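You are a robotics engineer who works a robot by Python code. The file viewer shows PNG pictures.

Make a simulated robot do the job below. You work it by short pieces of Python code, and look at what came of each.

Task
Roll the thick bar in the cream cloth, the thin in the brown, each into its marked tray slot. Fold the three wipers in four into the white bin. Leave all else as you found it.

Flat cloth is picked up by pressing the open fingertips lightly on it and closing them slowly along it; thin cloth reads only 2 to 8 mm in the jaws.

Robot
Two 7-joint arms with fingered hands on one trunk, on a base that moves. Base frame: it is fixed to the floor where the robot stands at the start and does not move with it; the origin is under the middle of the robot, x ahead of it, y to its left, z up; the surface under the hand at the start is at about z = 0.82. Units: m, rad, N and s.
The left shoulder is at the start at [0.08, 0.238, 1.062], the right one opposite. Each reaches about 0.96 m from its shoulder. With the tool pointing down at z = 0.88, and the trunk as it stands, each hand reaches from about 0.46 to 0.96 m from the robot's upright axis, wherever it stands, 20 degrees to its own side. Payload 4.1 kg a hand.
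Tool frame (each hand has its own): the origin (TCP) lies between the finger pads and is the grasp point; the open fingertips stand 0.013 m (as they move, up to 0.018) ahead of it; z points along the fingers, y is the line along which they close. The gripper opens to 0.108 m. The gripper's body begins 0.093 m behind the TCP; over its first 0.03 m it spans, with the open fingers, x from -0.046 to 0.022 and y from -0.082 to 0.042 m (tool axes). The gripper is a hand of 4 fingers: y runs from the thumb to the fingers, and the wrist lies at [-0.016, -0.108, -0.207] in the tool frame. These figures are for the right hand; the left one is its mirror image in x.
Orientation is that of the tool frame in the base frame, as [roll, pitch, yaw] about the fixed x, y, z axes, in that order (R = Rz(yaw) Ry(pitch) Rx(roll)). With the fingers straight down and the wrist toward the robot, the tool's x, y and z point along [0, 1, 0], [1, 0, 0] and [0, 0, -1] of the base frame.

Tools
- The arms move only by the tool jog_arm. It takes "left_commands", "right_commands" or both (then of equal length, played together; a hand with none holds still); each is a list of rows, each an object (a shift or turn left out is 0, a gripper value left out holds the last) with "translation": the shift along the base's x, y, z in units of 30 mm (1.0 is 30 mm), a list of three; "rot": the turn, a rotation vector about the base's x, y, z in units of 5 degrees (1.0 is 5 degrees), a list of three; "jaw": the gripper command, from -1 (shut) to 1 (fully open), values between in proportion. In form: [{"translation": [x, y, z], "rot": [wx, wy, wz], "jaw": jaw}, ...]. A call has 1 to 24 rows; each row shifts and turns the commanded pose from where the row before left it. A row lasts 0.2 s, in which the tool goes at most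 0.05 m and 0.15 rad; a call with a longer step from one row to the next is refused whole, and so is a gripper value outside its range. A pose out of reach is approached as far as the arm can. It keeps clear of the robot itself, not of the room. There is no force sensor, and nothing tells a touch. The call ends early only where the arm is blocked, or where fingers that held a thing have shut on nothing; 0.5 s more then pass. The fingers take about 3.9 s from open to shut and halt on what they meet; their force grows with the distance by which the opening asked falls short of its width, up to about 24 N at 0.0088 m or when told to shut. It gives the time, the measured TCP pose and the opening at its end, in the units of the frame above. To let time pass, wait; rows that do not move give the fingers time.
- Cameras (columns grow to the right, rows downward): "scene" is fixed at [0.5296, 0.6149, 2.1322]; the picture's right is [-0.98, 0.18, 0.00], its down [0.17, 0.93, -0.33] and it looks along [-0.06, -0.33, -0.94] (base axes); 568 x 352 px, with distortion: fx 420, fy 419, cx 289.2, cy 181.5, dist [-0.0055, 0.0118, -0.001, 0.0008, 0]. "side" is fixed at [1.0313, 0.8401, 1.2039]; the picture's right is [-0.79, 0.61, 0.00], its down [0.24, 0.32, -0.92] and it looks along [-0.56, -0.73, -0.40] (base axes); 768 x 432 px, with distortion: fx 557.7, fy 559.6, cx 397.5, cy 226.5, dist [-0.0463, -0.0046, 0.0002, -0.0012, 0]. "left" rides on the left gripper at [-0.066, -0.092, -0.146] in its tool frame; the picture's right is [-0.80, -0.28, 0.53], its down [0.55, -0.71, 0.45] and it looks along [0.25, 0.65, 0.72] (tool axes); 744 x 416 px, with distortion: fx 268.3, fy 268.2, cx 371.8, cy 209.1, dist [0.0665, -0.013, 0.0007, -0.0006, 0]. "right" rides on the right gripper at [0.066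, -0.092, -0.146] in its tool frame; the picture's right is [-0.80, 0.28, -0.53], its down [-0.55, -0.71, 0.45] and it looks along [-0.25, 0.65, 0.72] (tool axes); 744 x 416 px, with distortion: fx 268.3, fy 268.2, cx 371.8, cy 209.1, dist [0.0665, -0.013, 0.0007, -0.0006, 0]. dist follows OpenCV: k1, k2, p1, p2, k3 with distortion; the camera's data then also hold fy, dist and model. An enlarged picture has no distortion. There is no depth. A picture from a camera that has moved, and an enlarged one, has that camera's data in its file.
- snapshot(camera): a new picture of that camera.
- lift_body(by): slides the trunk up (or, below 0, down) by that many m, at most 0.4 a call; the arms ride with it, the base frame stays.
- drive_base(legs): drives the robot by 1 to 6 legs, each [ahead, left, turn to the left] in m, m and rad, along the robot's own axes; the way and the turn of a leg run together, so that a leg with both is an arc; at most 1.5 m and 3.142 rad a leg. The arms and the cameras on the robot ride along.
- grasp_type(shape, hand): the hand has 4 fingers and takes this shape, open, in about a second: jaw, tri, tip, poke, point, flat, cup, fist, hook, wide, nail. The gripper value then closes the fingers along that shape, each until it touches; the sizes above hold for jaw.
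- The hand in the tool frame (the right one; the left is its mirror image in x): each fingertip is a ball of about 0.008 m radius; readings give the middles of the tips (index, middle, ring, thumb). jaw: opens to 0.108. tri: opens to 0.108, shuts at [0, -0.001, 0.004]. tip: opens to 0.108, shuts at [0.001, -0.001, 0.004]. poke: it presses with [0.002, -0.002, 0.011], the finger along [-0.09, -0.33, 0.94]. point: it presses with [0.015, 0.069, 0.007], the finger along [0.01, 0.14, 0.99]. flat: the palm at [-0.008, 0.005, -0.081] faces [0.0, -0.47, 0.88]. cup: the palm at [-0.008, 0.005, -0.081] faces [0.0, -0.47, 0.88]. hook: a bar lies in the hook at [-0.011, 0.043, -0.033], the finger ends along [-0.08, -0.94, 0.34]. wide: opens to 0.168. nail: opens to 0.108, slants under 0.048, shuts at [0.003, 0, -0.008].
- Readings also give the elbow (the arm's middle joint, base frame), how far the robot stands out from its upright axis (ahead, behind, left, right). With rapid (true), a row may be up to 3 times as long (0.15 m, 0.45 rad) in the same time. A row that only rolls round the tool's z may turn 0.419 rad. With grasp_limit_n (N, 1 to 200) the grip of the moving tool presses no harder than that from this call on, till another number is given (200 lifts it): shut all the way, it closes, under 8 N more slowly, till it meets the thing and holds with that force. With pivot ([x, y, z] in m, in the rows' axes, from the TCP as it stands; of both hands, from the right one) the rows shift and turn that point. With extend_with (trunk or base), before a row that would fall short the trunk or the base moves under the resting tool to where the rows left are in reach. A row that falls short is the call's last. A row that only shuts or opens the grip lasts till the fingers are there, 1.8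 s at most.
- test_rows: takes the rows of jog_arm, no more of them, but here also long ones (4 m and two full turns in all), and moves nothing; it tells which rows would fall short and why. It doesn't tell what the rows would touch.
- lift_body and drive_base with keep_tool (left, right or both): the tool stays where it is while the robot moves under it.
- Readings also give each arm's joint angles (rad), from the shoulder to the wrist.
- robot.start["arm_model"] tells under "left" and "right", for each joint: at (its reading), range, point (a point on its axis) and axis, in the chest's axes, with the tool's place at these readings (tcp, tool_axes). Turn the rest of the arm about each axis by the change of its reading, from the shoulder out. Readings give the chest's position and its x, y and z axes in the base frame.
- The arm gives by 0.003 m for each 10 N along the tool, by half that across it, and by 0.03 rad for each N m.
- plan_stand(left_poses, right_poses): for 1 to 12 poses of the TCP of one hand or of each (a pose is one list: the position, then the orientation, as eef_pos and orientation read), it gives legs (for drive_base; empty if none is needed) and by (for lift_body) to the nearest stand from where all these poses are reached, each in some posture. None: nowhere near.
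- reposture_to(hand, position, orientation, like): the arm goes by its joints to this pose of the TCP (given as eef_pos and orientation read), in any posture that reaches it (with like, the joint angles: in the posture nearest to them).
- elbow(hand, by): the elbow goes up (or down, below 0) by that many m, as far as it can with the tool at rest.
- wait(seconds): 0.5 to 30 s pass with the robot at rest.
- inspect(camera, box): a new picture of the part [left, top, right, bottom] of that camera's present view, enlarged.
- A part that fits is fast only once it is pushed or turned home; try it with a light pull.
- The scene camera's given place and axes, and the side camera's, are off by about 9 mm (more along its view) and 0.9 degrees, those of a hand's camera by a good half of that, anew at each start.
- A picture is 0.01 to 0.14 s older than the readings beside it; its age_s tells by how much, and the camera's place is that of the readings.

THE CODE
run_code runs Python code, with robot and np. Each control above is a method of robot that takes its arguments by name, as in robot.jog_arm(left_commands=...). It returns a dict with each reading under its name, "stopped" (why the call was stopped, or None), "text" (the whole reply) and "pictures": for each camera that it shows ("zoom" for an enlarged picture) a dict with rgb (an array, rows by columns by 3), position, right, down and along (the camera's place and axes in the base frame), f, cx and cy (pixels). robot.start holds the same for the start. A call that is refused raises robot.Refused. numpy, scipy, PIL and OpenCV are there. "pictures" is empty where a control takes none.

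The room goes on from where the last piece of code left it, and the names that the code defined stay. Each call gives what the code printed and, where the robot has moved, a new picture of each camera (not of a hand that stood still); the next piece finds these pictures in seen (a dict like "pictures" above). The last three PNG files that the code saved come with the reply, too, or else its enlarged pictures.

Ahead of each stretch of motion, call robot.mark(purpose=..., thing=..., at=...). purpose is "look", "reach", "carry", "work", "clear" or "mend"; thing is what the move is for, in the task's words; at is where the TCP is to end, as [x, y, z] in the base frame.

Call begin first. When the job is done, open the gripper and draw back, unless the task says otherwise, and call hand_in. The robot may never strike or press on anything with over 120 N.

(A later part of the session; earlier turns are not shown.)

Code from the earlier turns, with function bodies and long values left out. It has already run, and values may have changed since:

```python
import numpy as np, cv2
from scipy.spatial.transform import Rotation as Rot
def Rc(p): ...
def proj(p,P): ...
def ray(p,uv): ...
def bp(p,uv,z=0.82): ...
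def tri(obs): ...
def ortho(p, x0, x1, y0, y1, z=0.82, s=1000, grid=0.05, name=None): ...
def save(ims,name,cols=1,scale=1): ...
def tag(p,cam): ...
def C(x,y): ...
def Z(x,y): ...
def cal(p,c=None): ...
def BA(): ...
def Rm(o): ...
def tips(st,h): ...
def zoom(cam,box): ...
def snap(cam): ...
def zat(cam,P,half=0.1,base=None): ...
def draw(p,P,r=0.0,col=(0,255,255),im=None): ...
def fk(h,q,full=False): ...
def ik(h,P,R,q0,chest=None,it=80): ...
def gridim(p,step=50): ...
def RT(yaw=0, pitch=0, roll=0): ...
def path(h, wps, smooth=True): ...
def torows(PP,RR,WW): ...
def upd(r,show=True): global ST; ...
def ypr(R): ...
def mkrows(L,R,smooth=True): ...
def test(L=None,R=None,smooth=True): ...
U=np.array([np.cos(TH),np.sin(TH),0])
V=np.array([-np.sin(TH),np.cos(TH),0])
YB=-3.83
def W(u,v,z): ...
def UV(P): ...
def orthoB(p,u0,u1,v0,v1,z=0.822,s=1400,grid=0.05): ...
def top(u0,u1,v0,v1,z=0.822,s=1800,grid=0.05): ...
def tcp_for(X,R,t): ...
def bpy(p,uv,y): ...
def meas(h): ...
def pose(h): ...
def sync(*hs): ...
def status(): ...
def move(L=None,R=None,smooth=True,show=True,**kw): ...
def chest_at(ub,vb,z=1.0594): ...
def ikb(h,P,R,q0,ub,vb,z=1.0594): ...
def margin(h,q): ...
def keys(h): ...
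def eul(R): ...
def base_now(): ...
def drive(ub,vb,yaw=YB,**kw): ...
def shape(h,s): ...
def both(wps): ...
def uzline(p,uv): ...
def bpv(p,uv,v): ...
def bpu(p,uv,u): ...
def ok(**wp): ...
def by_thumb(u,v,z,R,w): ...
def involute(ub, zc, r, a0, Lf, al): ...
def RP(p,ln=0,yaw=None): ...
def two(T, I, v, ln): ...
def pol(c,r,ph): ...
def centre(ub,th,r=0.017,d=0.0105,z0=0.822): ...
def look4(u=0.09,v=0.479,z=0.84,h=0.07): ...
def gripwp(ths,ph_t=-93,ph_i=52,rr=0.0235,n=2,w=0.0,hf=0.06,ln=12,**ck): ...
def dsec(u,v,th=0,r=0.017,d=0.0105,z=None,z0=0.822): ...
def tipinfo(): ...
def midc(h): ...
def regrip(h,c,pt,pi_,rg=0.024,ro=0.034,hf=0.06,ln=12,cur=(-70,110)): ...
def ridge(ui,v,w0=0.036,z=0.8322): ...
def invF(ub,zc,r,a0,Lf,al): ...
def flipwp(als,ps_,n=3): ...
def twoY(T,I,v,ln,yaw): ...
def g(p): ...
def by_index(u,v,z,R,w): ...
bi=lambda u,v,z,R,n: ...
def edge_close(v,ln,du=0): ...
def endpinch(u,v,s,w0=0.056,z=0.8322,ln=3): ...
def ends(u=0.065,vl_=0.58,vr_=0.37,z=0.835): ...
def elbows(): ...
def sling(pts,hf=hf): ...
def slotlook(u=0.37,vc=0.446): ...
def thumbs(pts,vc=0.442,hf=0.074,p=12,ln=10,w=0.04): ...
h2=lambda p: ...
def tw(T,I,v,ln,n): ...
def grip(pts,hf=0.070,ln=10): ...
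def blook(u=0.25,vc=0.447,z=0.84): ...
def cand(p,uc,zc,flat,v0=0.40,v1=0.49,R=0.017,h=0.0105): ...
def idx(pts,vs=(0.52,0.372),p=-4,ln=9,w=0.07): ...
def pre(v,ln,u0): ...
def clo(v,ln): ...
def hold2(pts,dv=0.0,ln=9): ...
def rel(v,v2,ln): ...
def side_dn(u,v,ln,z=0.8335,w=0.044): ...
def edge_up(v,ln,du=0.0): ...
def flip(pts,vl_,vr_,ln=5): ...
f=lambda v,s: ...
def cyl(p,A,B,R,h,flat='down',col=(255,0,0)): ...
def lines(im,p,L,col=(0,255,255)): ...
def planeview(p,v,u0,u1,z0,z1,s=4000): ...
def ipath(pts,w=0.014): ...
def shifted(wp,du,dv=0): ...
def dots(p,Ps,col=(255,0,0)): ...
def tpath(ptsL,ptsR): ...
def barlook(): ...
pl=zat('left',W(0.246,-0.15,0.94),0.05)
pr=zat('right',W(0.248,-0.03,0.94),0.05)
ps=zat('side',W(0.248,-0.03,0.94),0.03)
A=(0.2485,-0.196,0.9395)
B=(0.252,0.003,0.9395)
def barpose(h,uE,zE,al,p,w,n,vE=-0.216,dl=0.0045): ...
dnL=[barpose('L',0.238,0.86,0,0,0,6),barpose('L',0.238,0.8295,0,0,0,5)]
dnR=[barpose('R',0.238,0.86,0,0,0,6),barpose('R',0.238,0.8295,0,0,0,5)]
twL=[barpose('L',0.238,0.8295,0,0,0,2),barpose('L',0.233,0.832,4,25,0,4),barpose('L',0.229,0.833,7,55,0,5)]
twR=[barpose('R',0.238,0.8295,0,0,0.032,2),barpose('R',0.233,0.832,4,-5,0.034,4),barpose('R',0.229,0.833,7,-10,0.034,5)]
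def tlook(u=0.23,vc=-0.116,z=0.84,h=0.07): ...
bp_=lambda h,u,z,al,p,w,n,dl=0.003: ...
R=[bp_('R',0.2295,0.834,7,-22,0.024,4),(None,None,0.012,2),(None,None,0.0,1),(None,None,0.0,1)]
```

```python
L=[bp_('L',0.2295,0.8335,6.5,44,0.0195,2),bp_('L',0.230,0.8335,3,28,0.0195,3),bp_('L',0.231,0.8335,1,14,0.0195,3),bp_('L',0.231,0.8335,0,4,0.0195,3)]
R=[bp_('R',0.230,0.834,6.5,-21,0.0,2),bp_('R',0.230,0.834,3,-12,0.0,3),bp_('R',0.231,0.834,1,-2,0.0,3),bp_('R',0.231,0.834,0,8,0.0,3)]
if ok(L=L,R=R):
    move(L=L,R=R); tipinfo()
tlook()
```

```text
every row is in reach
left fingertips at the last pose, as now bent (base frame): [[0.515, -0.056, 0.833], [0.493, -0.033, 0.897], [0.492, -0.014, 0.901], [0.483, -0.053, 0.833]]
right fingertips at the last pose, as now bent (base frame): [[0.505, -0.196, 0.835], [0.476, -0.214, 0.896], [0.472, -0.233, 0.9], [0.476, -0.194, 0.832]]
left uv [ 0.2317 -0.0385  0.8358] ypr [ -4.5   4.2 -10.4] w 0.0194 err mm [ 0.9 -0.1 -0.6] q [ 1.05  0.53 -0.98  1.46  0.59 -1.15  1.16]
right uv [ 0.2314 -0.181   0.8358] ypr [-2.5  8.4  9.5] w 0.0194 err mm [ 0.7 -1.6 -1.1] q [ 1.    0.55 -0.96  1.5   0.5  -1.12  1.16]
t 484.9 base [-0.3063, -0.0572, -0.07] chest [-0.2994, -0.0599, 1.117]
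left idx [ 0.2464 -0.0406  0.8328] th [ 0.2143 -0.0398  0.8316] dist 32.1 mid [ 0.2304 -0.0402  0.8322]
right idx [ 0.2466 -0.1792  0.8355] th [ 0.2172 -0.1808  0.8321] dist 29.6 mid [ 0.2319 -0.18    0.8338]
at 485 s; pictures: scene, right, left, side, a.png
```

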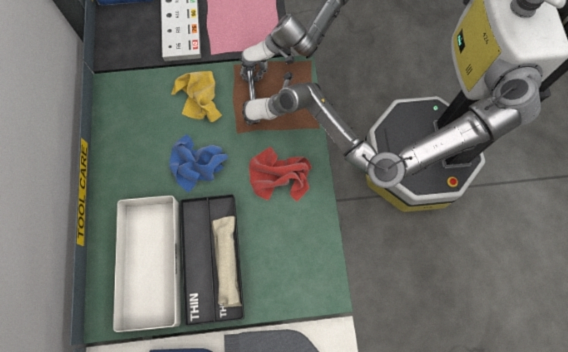

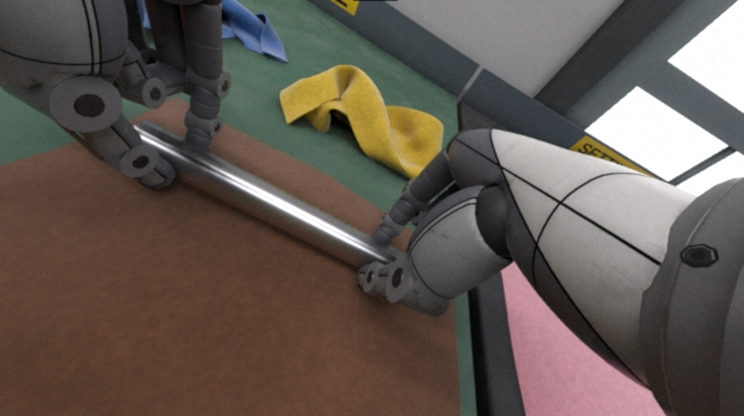

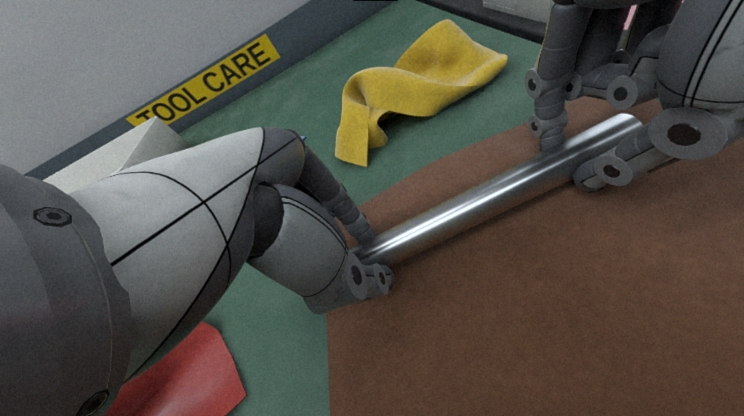

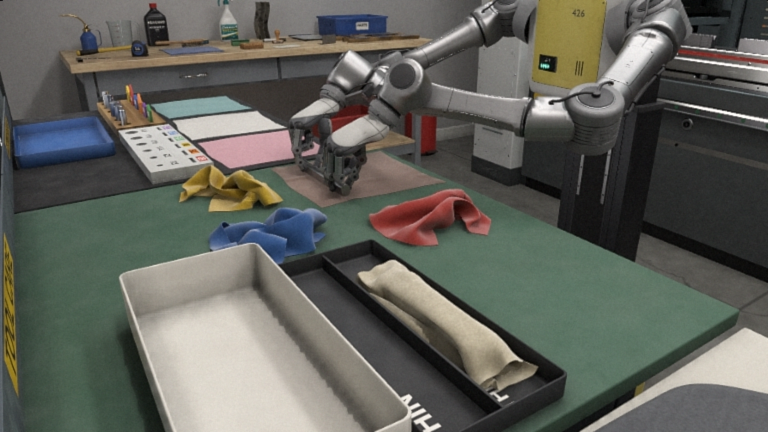

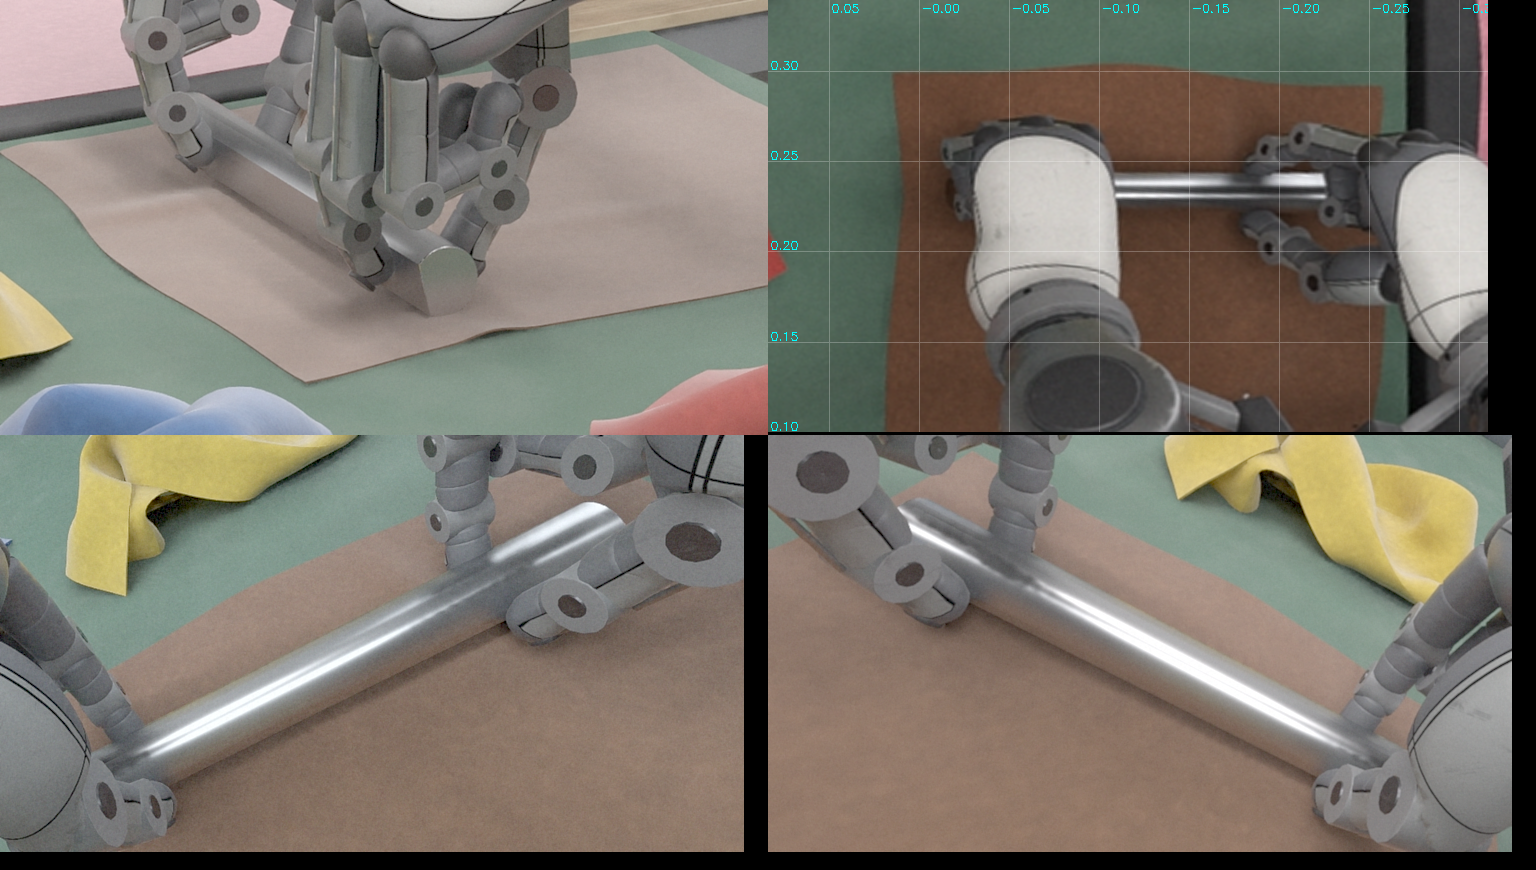

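```python
L=[(W(0.2225,-0.039,0.8385),RP(0,-10),0.046,7),(None,None,None,2)]
R=[(W(0.2225,-0.179,0.8385),RP(0,10),0.046,7),(None,None,None,2)]
robot.mark(purpose='clear',thing='thin bar',at=list(W(0.2225,-0.109,0.8385)))
move(L=L,R=R); tipinfo()
tlook()
```

```text
left uv [ 0.2232 -0.039   0.838 ] ypr [ -3.7   0.2 -10.4] w 0.0469 err mm [ 0.7 -0.  -0.5] q [ 1.07  0.53 -0.96  1.46  0.67 -1.21  1.14]
right uv [ 0.2235 -0.1797  0.8374] ypr [-3.8  0.3  9.9] w 0.0466 err mm [ 1.  -0.7 -1.1] q [ 1.05  0.54 -0.94  1.46  0.68 -1.2   1.09]
t 487.6 base [-0.3062, -0.0572, -0.07] chest [-0.2996, -0.0599, 1.117]
left idx [ 0.253  -0.0391  0.8343] th [ 0.1921 -0.0366  0.8338] dist 61.0 mid [ 0.2226 -0.0378  0.834 ]
right idx [ 0.2547 -0.1797  0.8331] th [ 0.1919 -0.1817  0.8341] dist 62.8 mid [ 0.2233 -0.1807  0.8336]
at 488 s; pictures: scene, right, left, side, a.png
```

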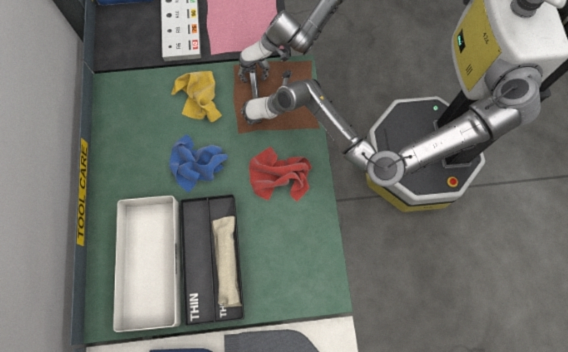

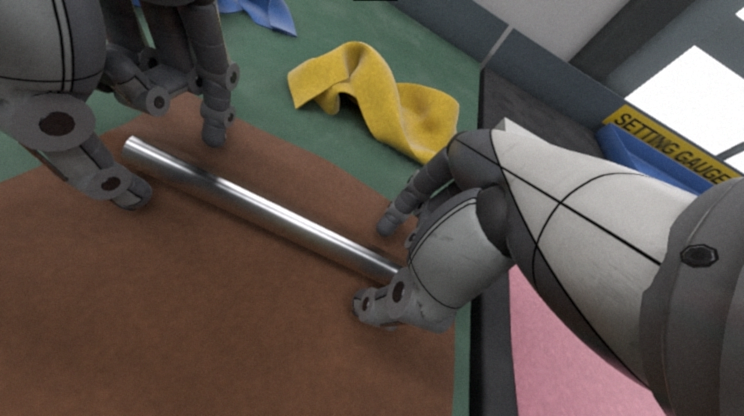

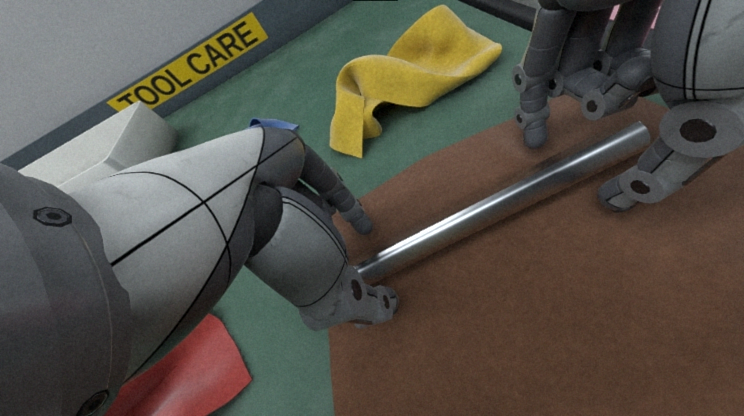

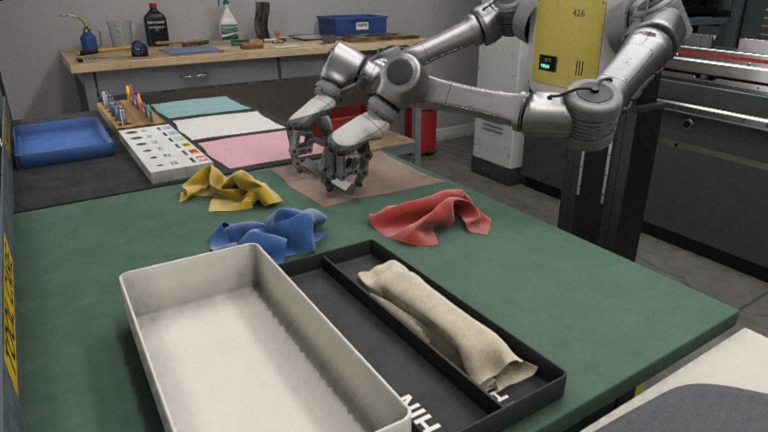

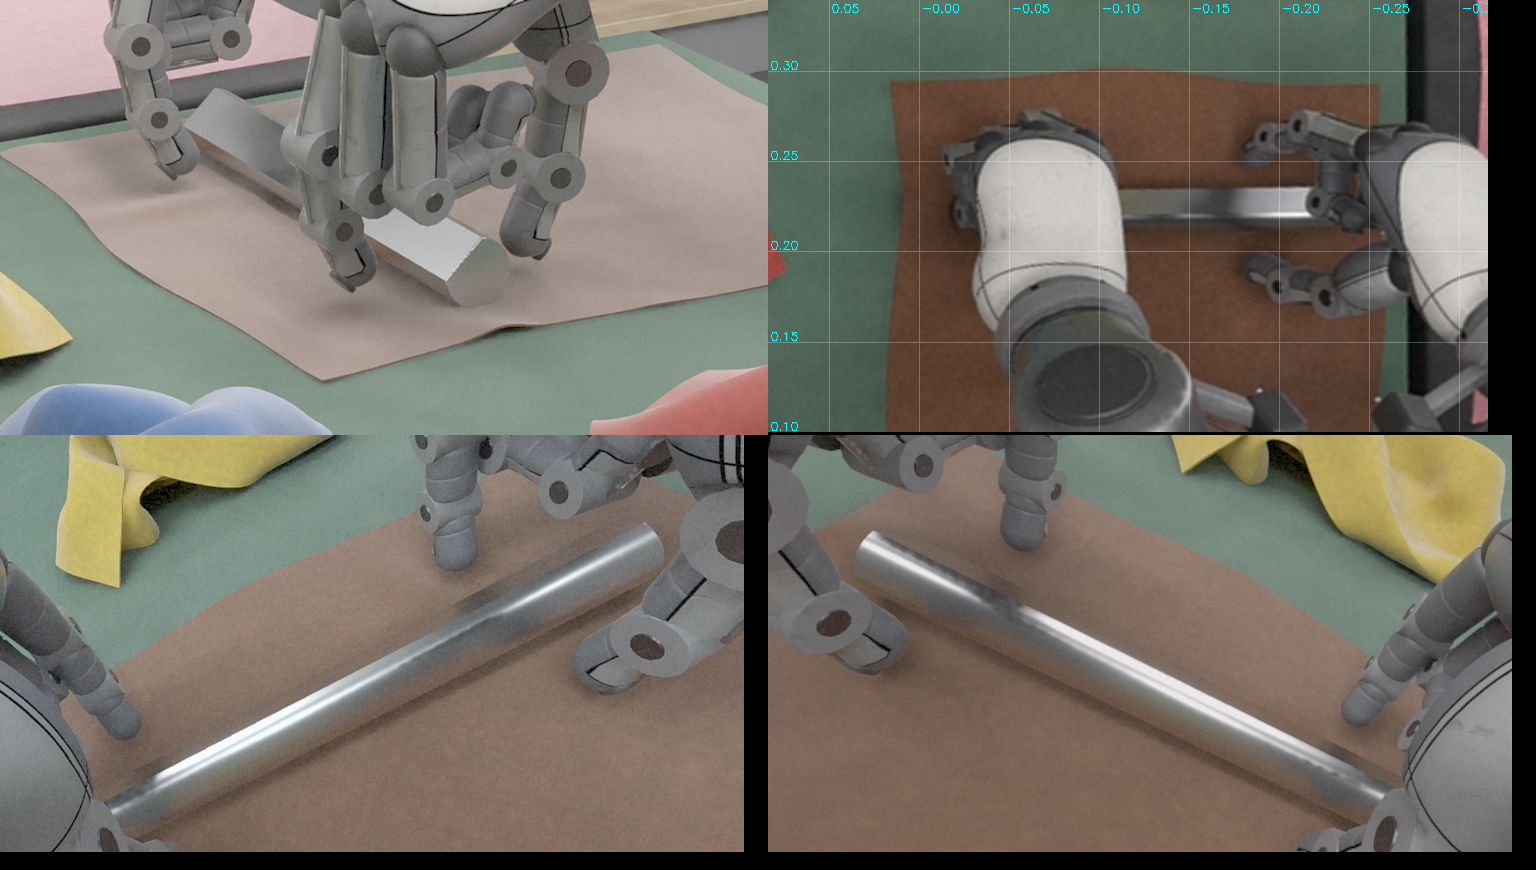

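```python
pl=snap('left'); pr=snap('right')
ps=zat('side',W(0.225,-0.06,0.835),0.03)
A=(0.2225,-0.216,0.8335);B=(0.2225,-0.016,0.8335)
save([orthoB(pl,0.17,0.34,-0.28,0.05,0.822,2200,0.02),orthoB(pr,0.17,0.34,-0.28,0.05,0.822,2200,0.02),cyl(ps,A,B,0.0115,0.02),cyl(zat('left',W(0.2225,-0.16,0.835),0.05),A,B,0.0115,0.02)],'a.png',2)
```

```text
at 488 s; pictures: a.png
```

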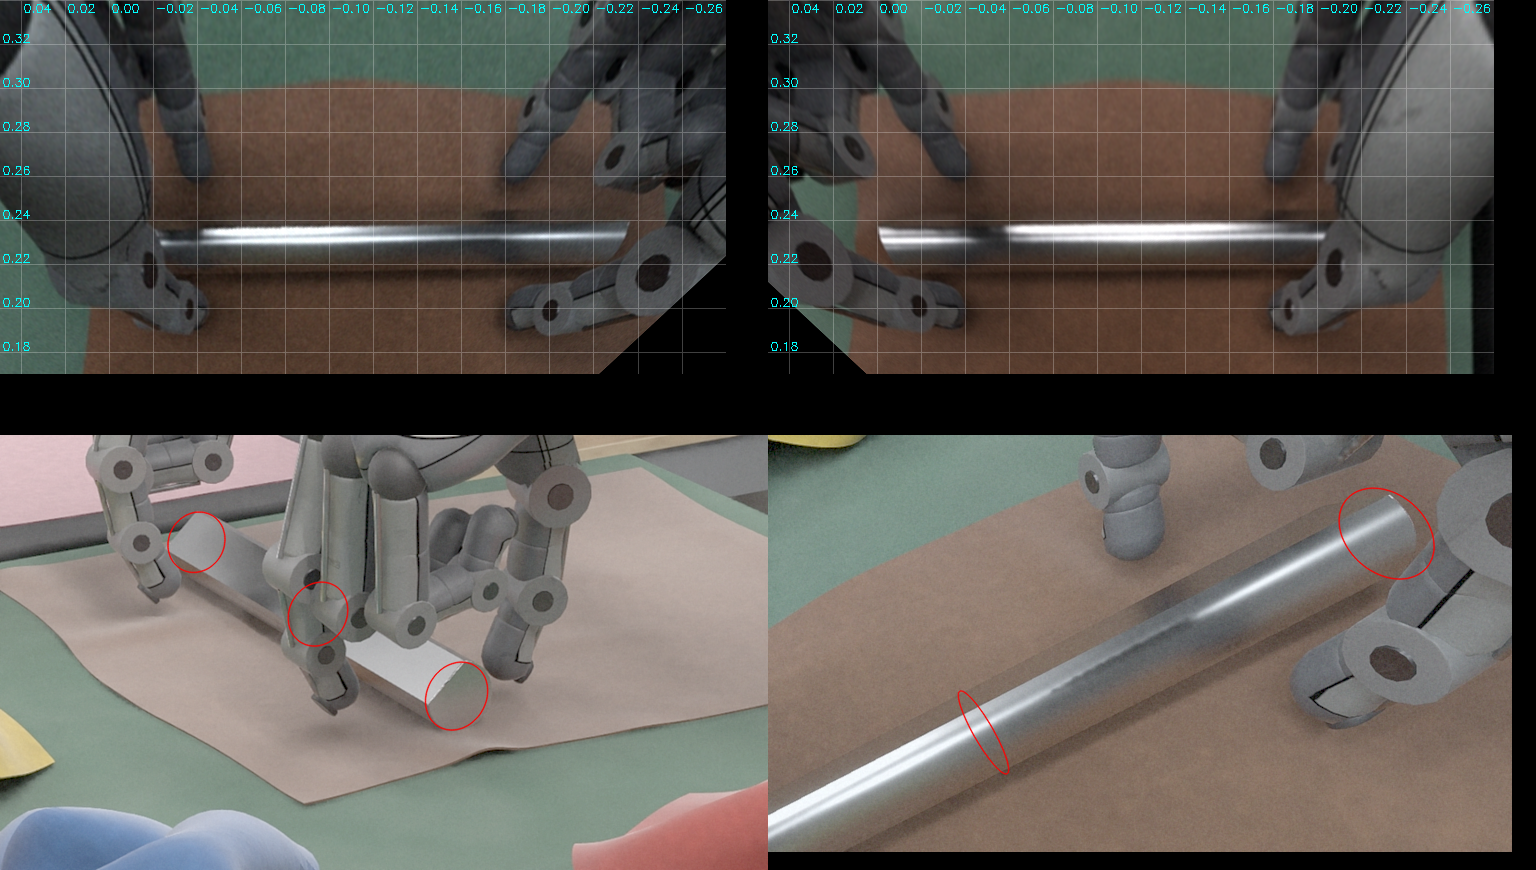

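```python
wp=idx([(0.240,0.8475,3),(0.208,0.848,4),(0.208,0.858,2)],vs=(-0.041,-0.186),p=0,ln=10,w=0.046)
robot.mark(purpose='work',thing='thin bar',at=list(W(0.18,-0.113,0.85)))
if ok(**wp): move(**wp,show=False)
ps=zat('side',W(0.215,-0.06,0.835),0.03)
A=(0.2125,-0.216,0.8335);B=(0.2125,-0.016,0.8335)
save([cyl(ps,A,B,0.0115,0.02),cyl(zat('left',W(0.2125,-0.16,0.835),0.05),A,B,0.0115,0.02),cyl(zat('right',W(0.2125,-0.06,0.835),0.05),A,B,0.0115,0.02),top(0.1,0.34,-0.32,0.08)],'a.png',2)
```

```text
every row is in reach
left fingertips at the last pose, as now bent (base frame): [[0.474, -0.055, 0.857], [0.441, -0.033, 0.909], [0.438, -0.015, 0.915], [0.413, -0.048, 0.857]]
right fingertips at the last pose, as now bent (base frame): [[0.466, -0.2, 0.857], [0.429, -0.216, 0.909], [0.425, -0.235, 0.915], [0.403, -0.199, 0.857]]
at 490 s; pictures: scene, right, left, side, a.png
```

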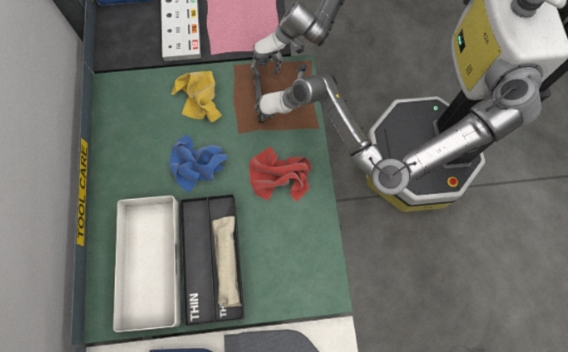

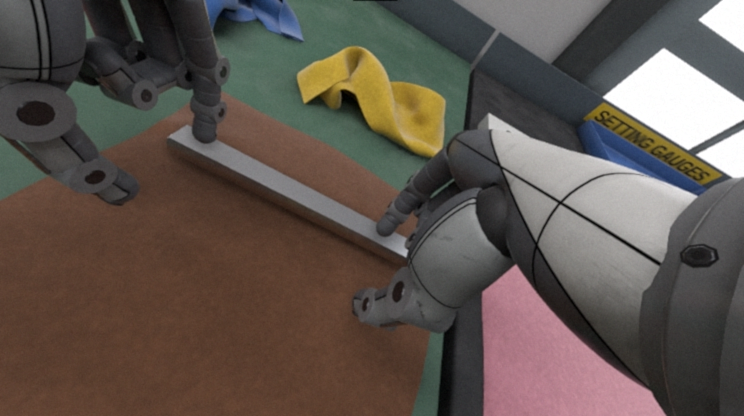

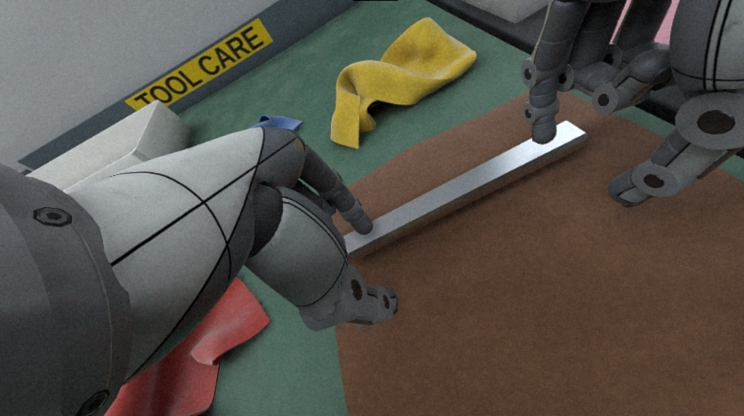

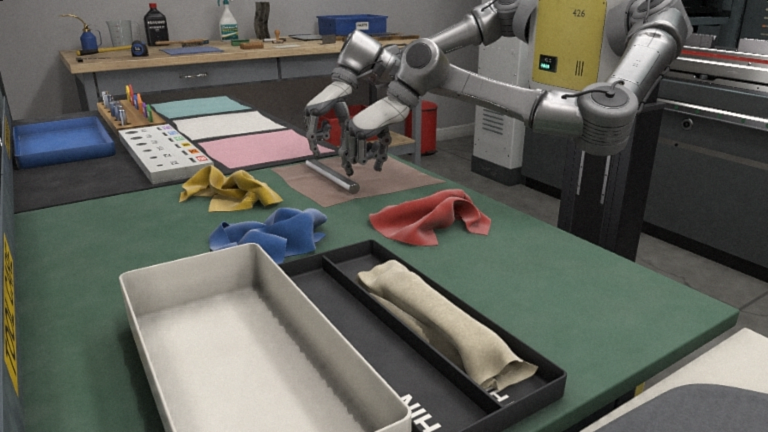

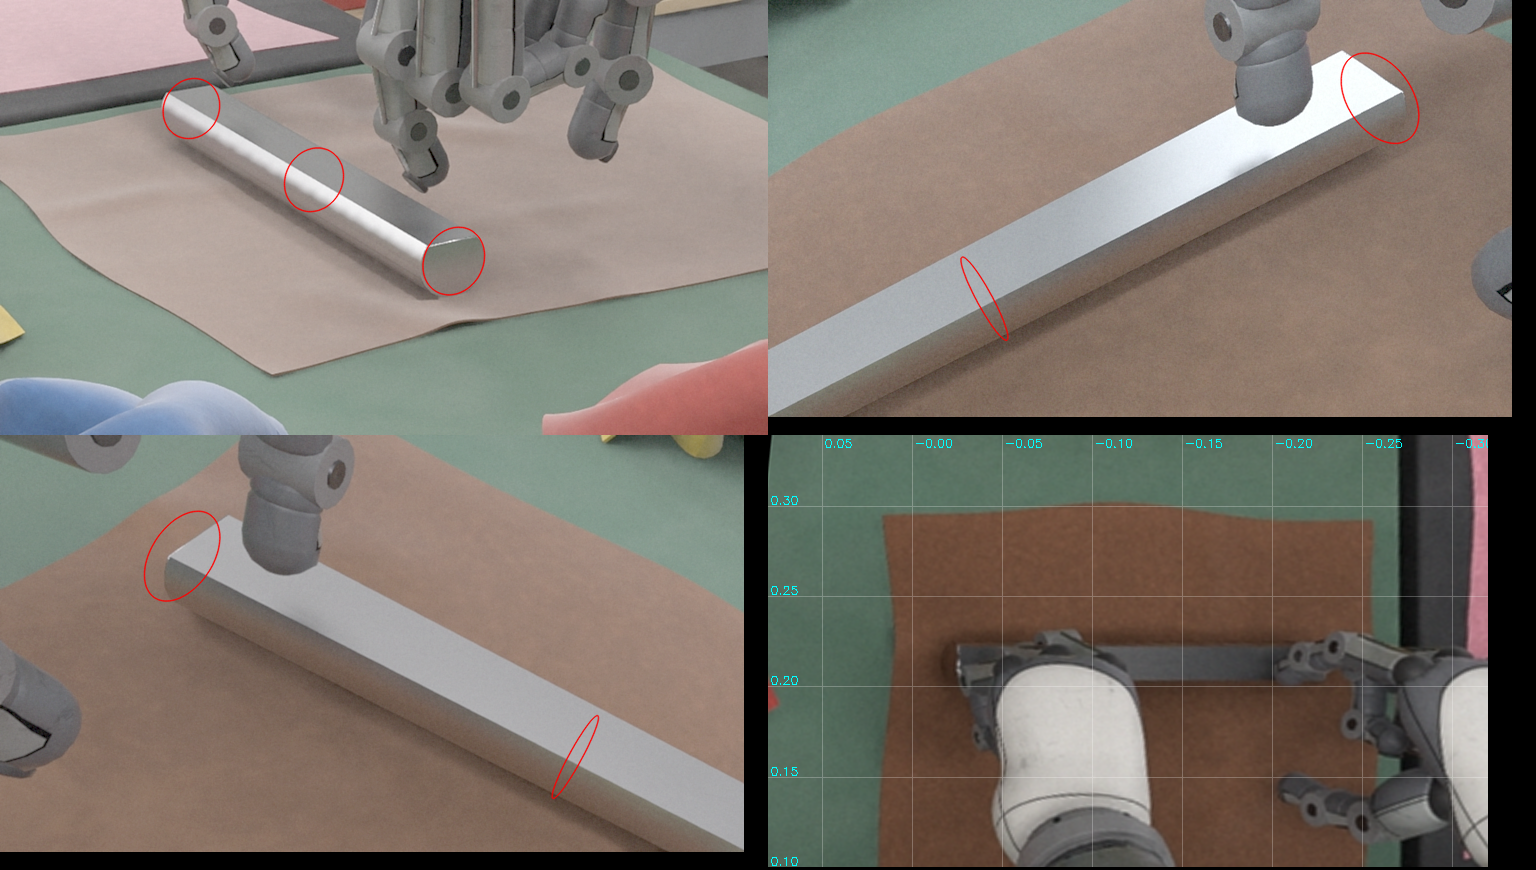

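```python
vl,vr=-0.042,-0.192
def ridge(v,ln,uT,uI,z=0.8265,n0=6):
    return [tw((uT,0.859),(uI,0.859),v,ln,n0),tw((uT,z),(uI,z),v,ln,4)]
def ridge_close(v,ln,uT,z=0.8265,n=7):
    return [tw((uT+0.001,z),(uT+0.001+0.024,z),v,ln,n),tw((uT+0.003,z+0.0005),(uT+0.003+0.016,z+0.0005),v,ln,2),(None,None,0.0,2)]
L=ridge(vl,-8,0.236,0.2895); R=ridge(vr,8,0.236,0.2875)
if ok(L=L,R=R):
    robot.mark(purpose='reach',thing='brown cloth',at=list(W(0.262,-0.117,0.83)))
    move(L=L,R=R); tipinfo()
    robot.mark(purpose='work',thing='brown cloth',at=list(W(0.247,-0.117,0.83)))
    move(L=ridge_close(vl,-8,0.236),R=ridge_close(vr,8,0.236)); tipinfo()
tlook(0.25)
```

```text
every row is in reach
left fingertips at the last pose, as now bent (base frame): [[0.56, -0.062, 0.825], [0.527, -0.042, 0.878], [0.524, -0.024, 0.884], [0.499, -0.055, 0.825]]
right fingertips at the last pose, as now bent (base frame): [[0.55, -0.212, 0.825], [0.514, -0.226, 0.878], [0.51, -0.245, 0.884], [0.487, -0.211, 0.825]]
left uv [ 0.263  -0.042   0.8327] ypr [-3.9  0.4 -8.4] w 0.0396 err mm [ 0.2 -0.5  3.2] q [ 1.14  0.45 -0.98  1.23  0.7  -1.13  1.04]
right uv [ 0.2625 -0.1935  0.8327] ypr [-3.9  0.3  8.1] w 0.0378 err mm [ 0.7 -1.1  3.2] q [ 1.11  0.49 -0.95  1.25  0.72 -1.13  0.98]
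t 492.3 base [-0.3062, -0.0572, -0.07] chest [-0.3013, -0.06, 1.1173]
left idx [ 0.2897 -0.0434  0.8294] th [ 0.2374 -0.0405  0.8299] dist 52.4 mid [ 0.2636 -0.042   0.8296]
right idx [ 0.2874 -0.1927  0.8294] th [ 0.2359 -0.1947  0.8301] dist 51.5 mid [ 0.2616 -0.1937  0.8298]
left uv [ 0.2477 -0.0417  0.8312] ypr [-3.9  0.2 -8.4] w 0.0042 err mm [ 0.7 -0.2  1.2] q [ 1.11  0.47 -0.98  1.31  0.68 -1.17  1.07]
right uv [ 0.2482 -0.1932  0.8313] ypr [-3.8  0.4  8.2] w 0.0066 err mm [ 1.1 -0.8  1.3] q [ 1.09  0.52 -0.97  1.34  0.7  -1.15  1.03]
t 495.3 base [-0.3063, -0.0572, -0.07] chest [-0.3004, -0.0599, 1.1173]
left idx [ 0.2538 -0.0441  0.8288] th [ 0.2439 -0.0443  0.8304] dist 10.0 mid [ 0.2488 -0.0442  0.8296]
right idx [ 0.2549 -0.1912  0.8291] th [ 0.2401 -0.1921  0.8306] dist 14.9 mid [ 0.2475 -0.1916  0.8298]
at 495 s; pictures: scene, right, left, side, a.png
```

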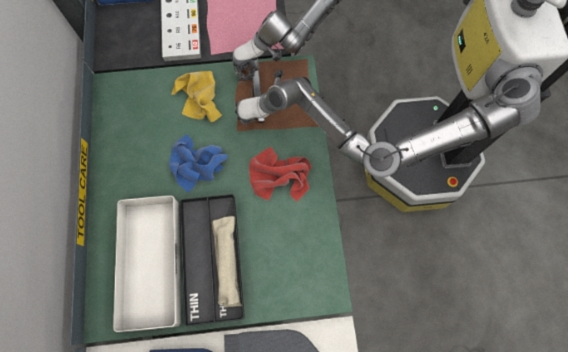

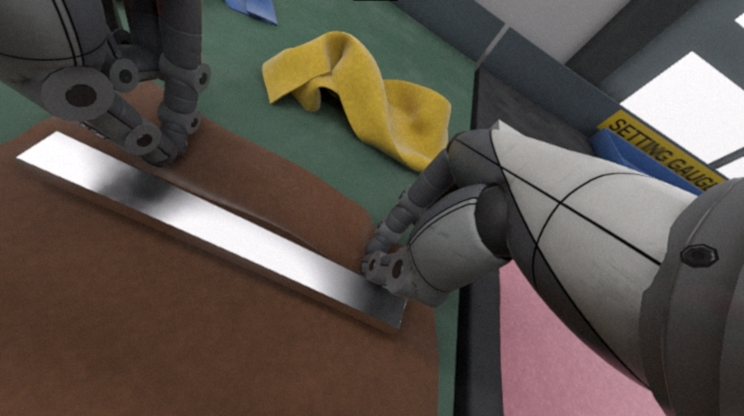

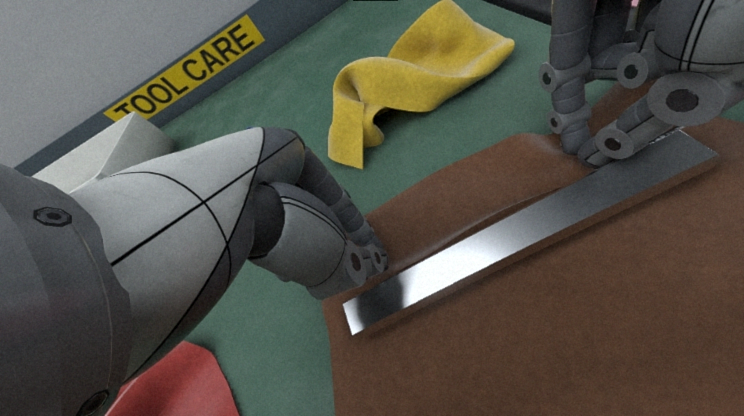

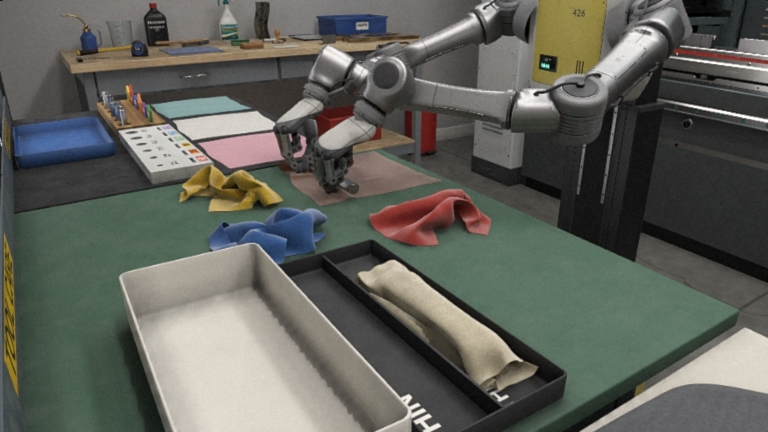

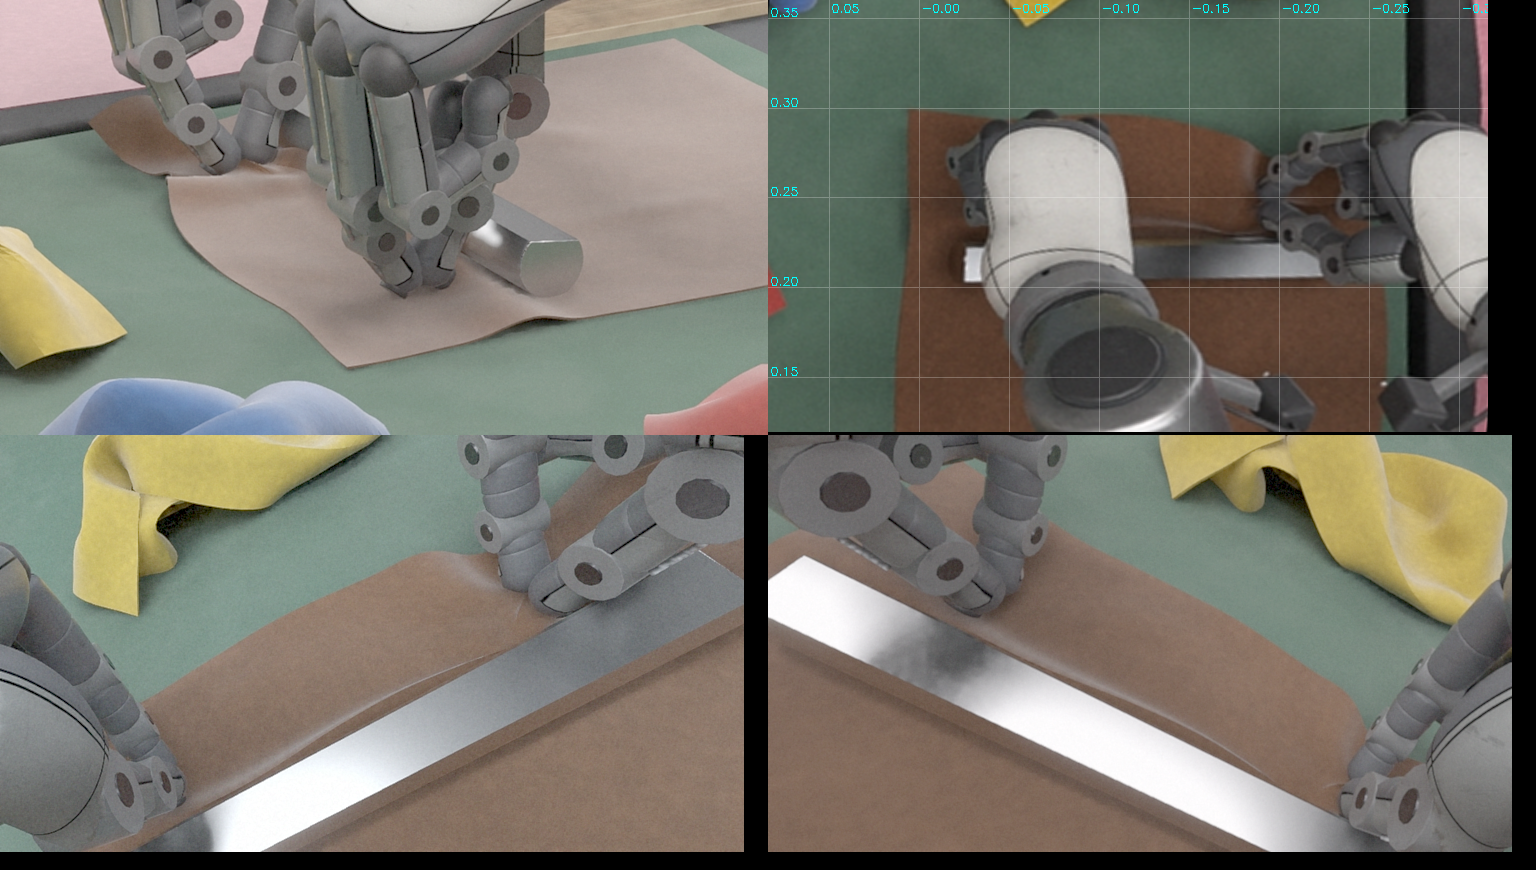

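```python
save([g(zat('side',W(0.25,-0.19,0.83),0.02)),g(zat('left',W(0.25,-0.19,0.83),0.025)),g(zat('right',W(0.25,-0.19,0.83),0.025)),g(zat('right',W(0.25,-0.045,0.83),0.025))],'a.png',2)
```

```text
at 495 s; pictures: a.png
```

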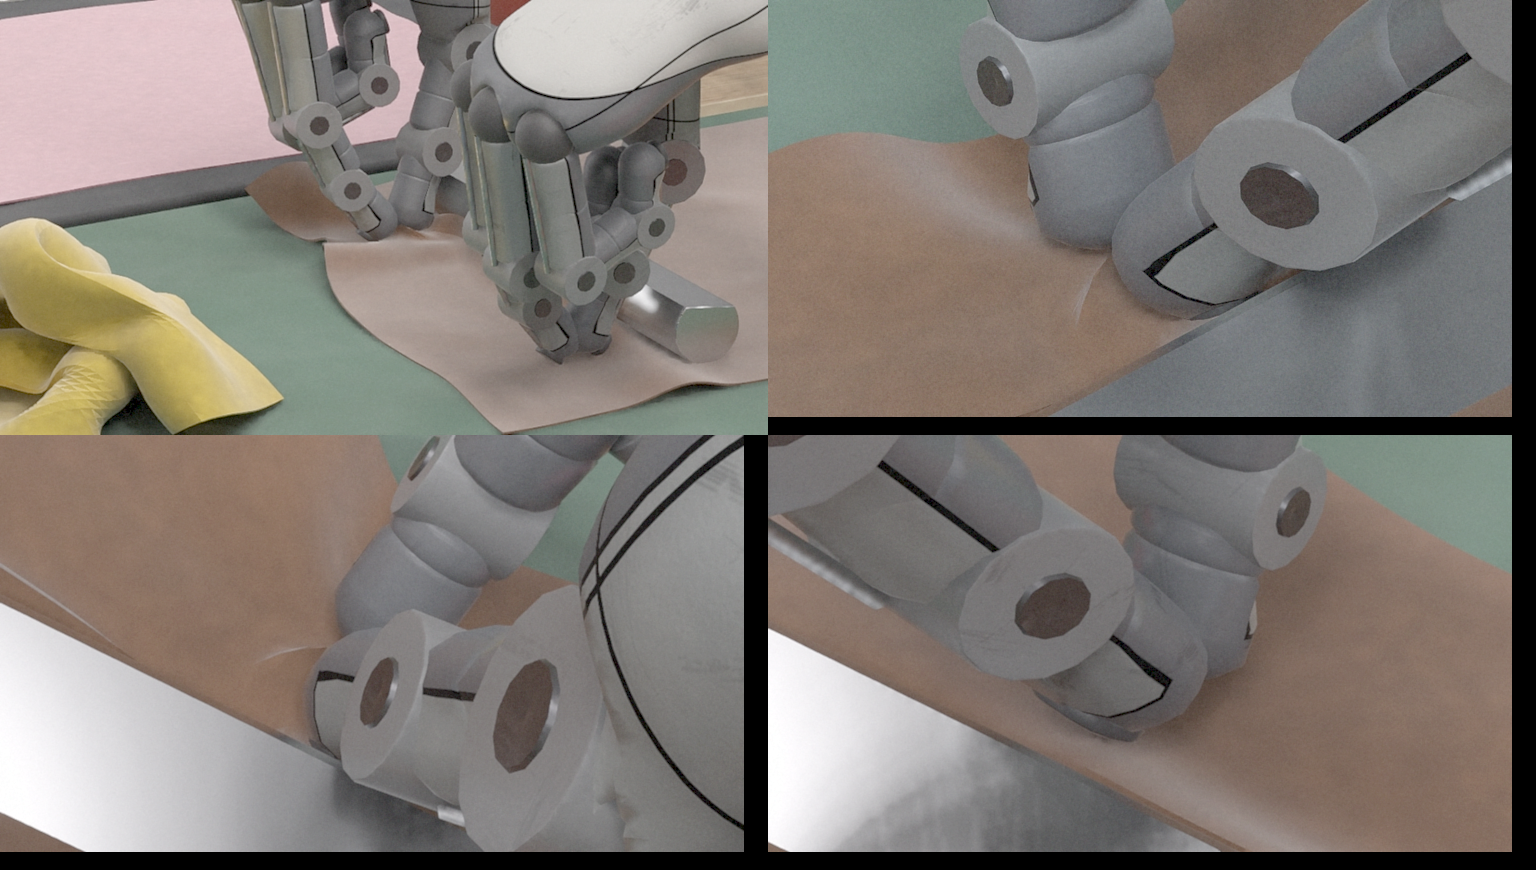

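```python
robot.mark(purpose='work',thing='brown cloth',at=list(W(0.247,-0.117,0.85)))
move(L=[(W(0.247,vl,0.852),None,0.0,4)],R=[(W(0.247,vr,0.852),None,0.0,4)]); tipinfo()
tlook(0.25)
```

```text
STOPPED stopped in row 4 (left hand): the held thing left the tool; the commanded pose is now the measured one
['stopped in row 4 (left hand): the held thing left the tool; the commanded pose is now the measured one']
left uv [ 0.2478 -0.0421  0.8515] ypr [-3.9  0.1 -8.4] w 0.0 err mm [0. 0. 0.] q [ 1.13  0.48 -0.96  1.33  0.7  -1.21  1.07]
right uv [ 0.2484 -0.1936  0.8512] ypr [-3.9  0.3  8.1] w 0.0048 err mm [0. 0. 0.] q [ 1.11  0.54 -0.95  1.36  0.72 -1.19  1.03]
t 496.6 base [-0.3063, -0.0572, -0.07] chest [-0.2996, -0.0601, 1.1173]
left idx [ 0.251  -0.0452  0.8476] th [ 0.2402 -0.0433  0.8476] dist 11.0 mid [ 0.2456 -0.0442  0.8476]
right idx [ 0.2553 -0.1911  0.8488] th [ 0.2406 -0.1928  0.8497] dist 14.8 mid [ 0.248  -0.192   0.8492]
at 501 s; pictures: scene, right, left, side, a.png
```

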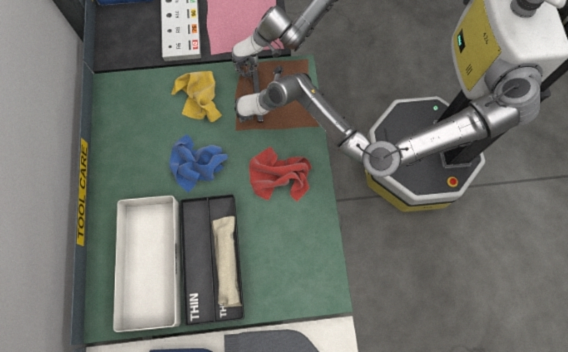

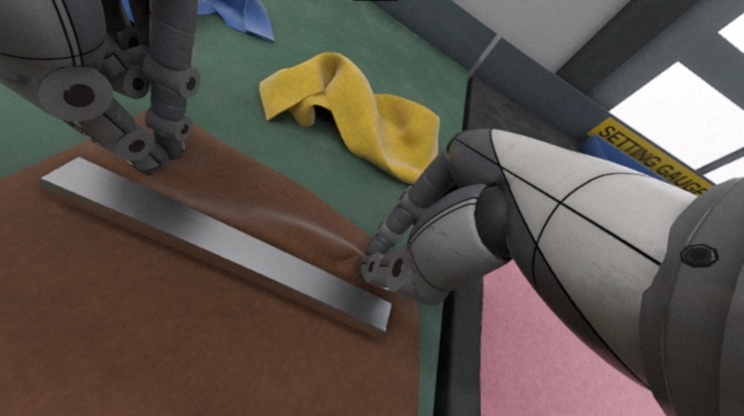

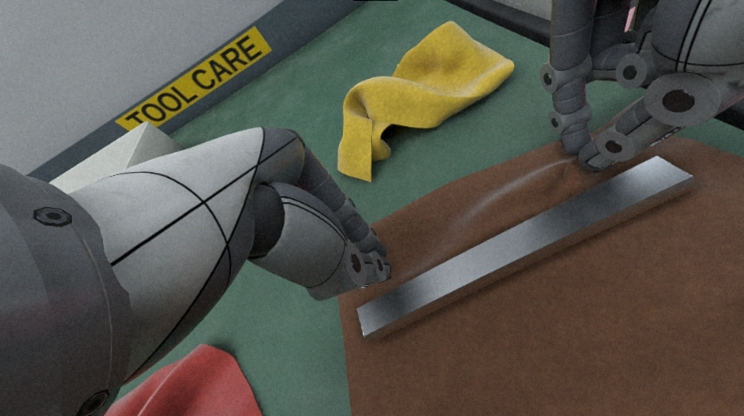

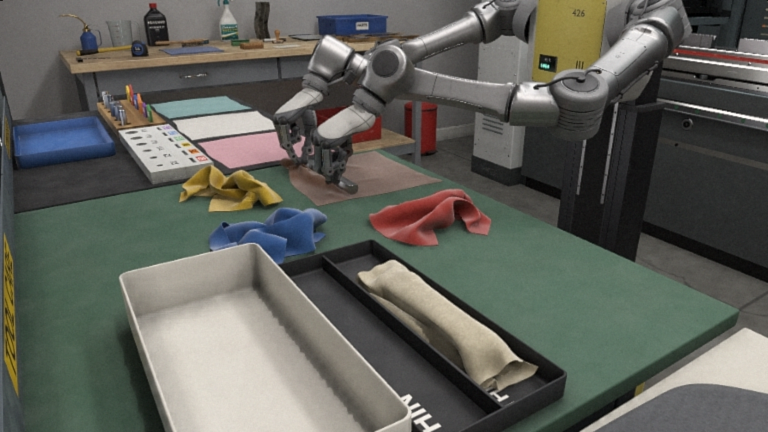

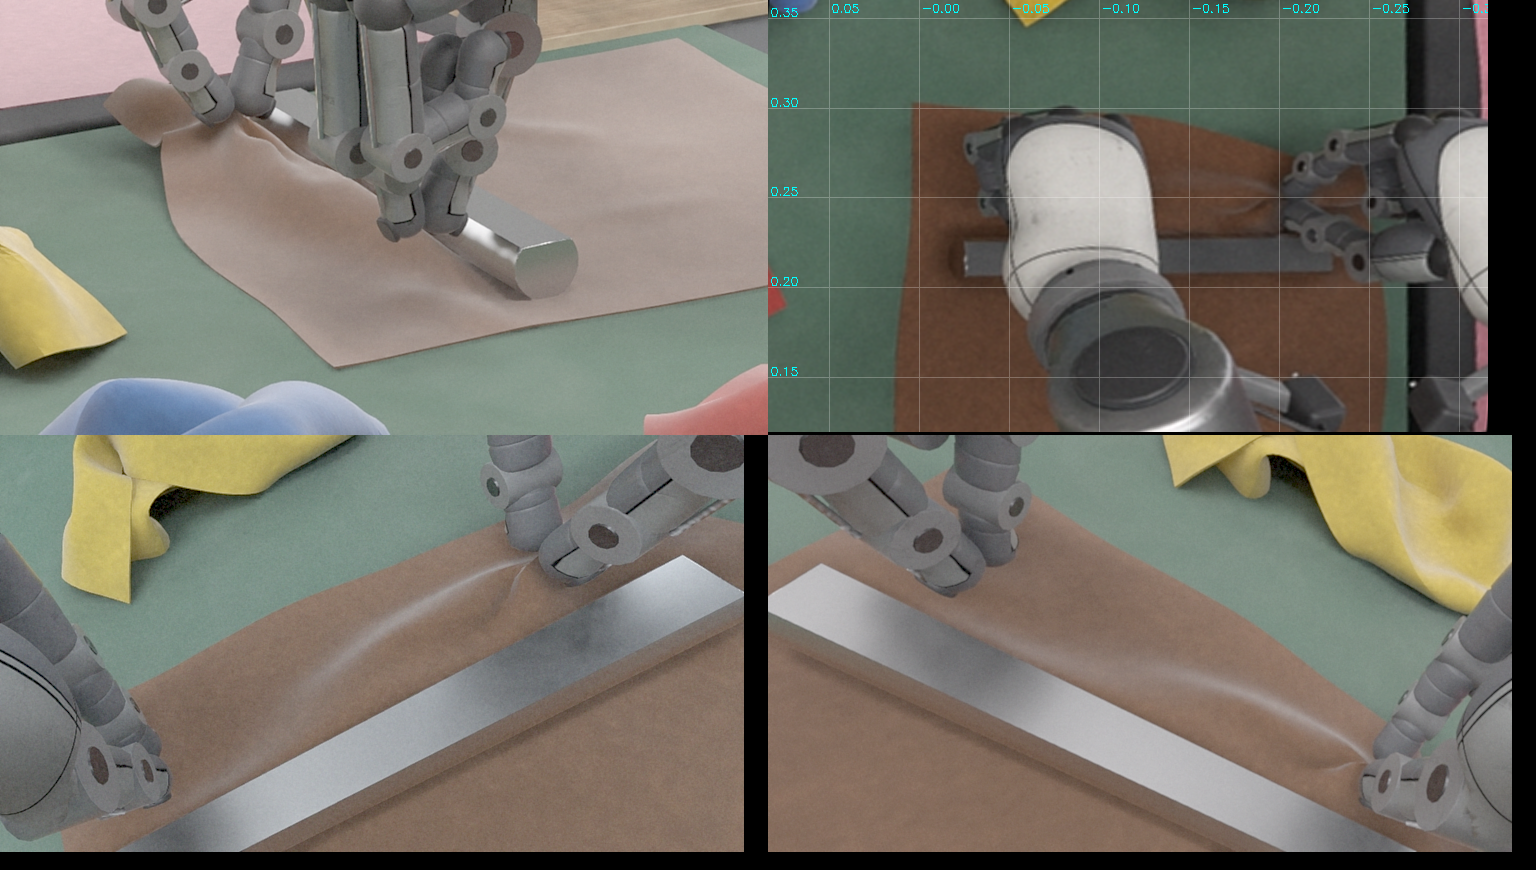

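```python
Ry=RP(0,-9,YB-15)
L=[(W(0.266,-0.049,0.853),Ry,0.038,7),(W(0.266,-0.049,0.8305),Ry,0.038,4),(W(0.264,-0.049,0.8305),Ry,0.008,8),(W(0.264,-0.049,0.831),Ry,0.0,2),(None,None,0.0,2)]
if ok(L=L):
    robot.mark(purpose='mend',thing='brown cloth',at=list(L[-2][0]))
    move(L=L); tipinfo()
save([g(zat('side',W(0.26,-0.08,0.83),0.03)),top(0.12,0.36,-0.32,0.08),g(zat('left',W(0.265,-0.05,0.83),0.04)),g(zat('right',W(0.265,-0.05,0.83),0.04))],'a.png',2)
```

```text
every row is in reach
left fingertips at the last pose, as now bent (base frame): [[0.532, -0.071, 0.827], [0.532, -0.049, 0.883], [0.535, -0.03, 0.888], [0.52, -0.065, 0.828]]
left uv [ 0.2645 -0.0493  0.8311] ypr [-19.    0.3  -8.9] w 0.0055 err mm [ 0.5 -0.4  0.1] q [ 1.15  0.46 -0.95  1.18  0.89 -1.02  0.7 ]
right uv [ 0.2485 -0.1934  0.851 ] ypr [-3.8  0.3  8.1] w 0.0057 err mm [0. 0. 0.] q [ 1.11  0.54 -0.95  1.36  0.72 -1.19  1.03]
t 509.2 base [-0.3062, -0.0572, -0.07] chest [-0.2994, -0.0601, 1.1173]
left idx [ 0.2697 -0.0529  0.8299] th [ 0.2599 -0.05    0.8295] dist 10.2 mid [ 0.2648 -0.0514  0.8297]
right idx [ 0.2538 -0.1907  0.8483] th [ 0.2407 -0.1926  0.8495] dist 13.3 mid [ 0.2473 -0.1916  0.8489]
at 509 s; pictures: scene, left, side, a.png
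```

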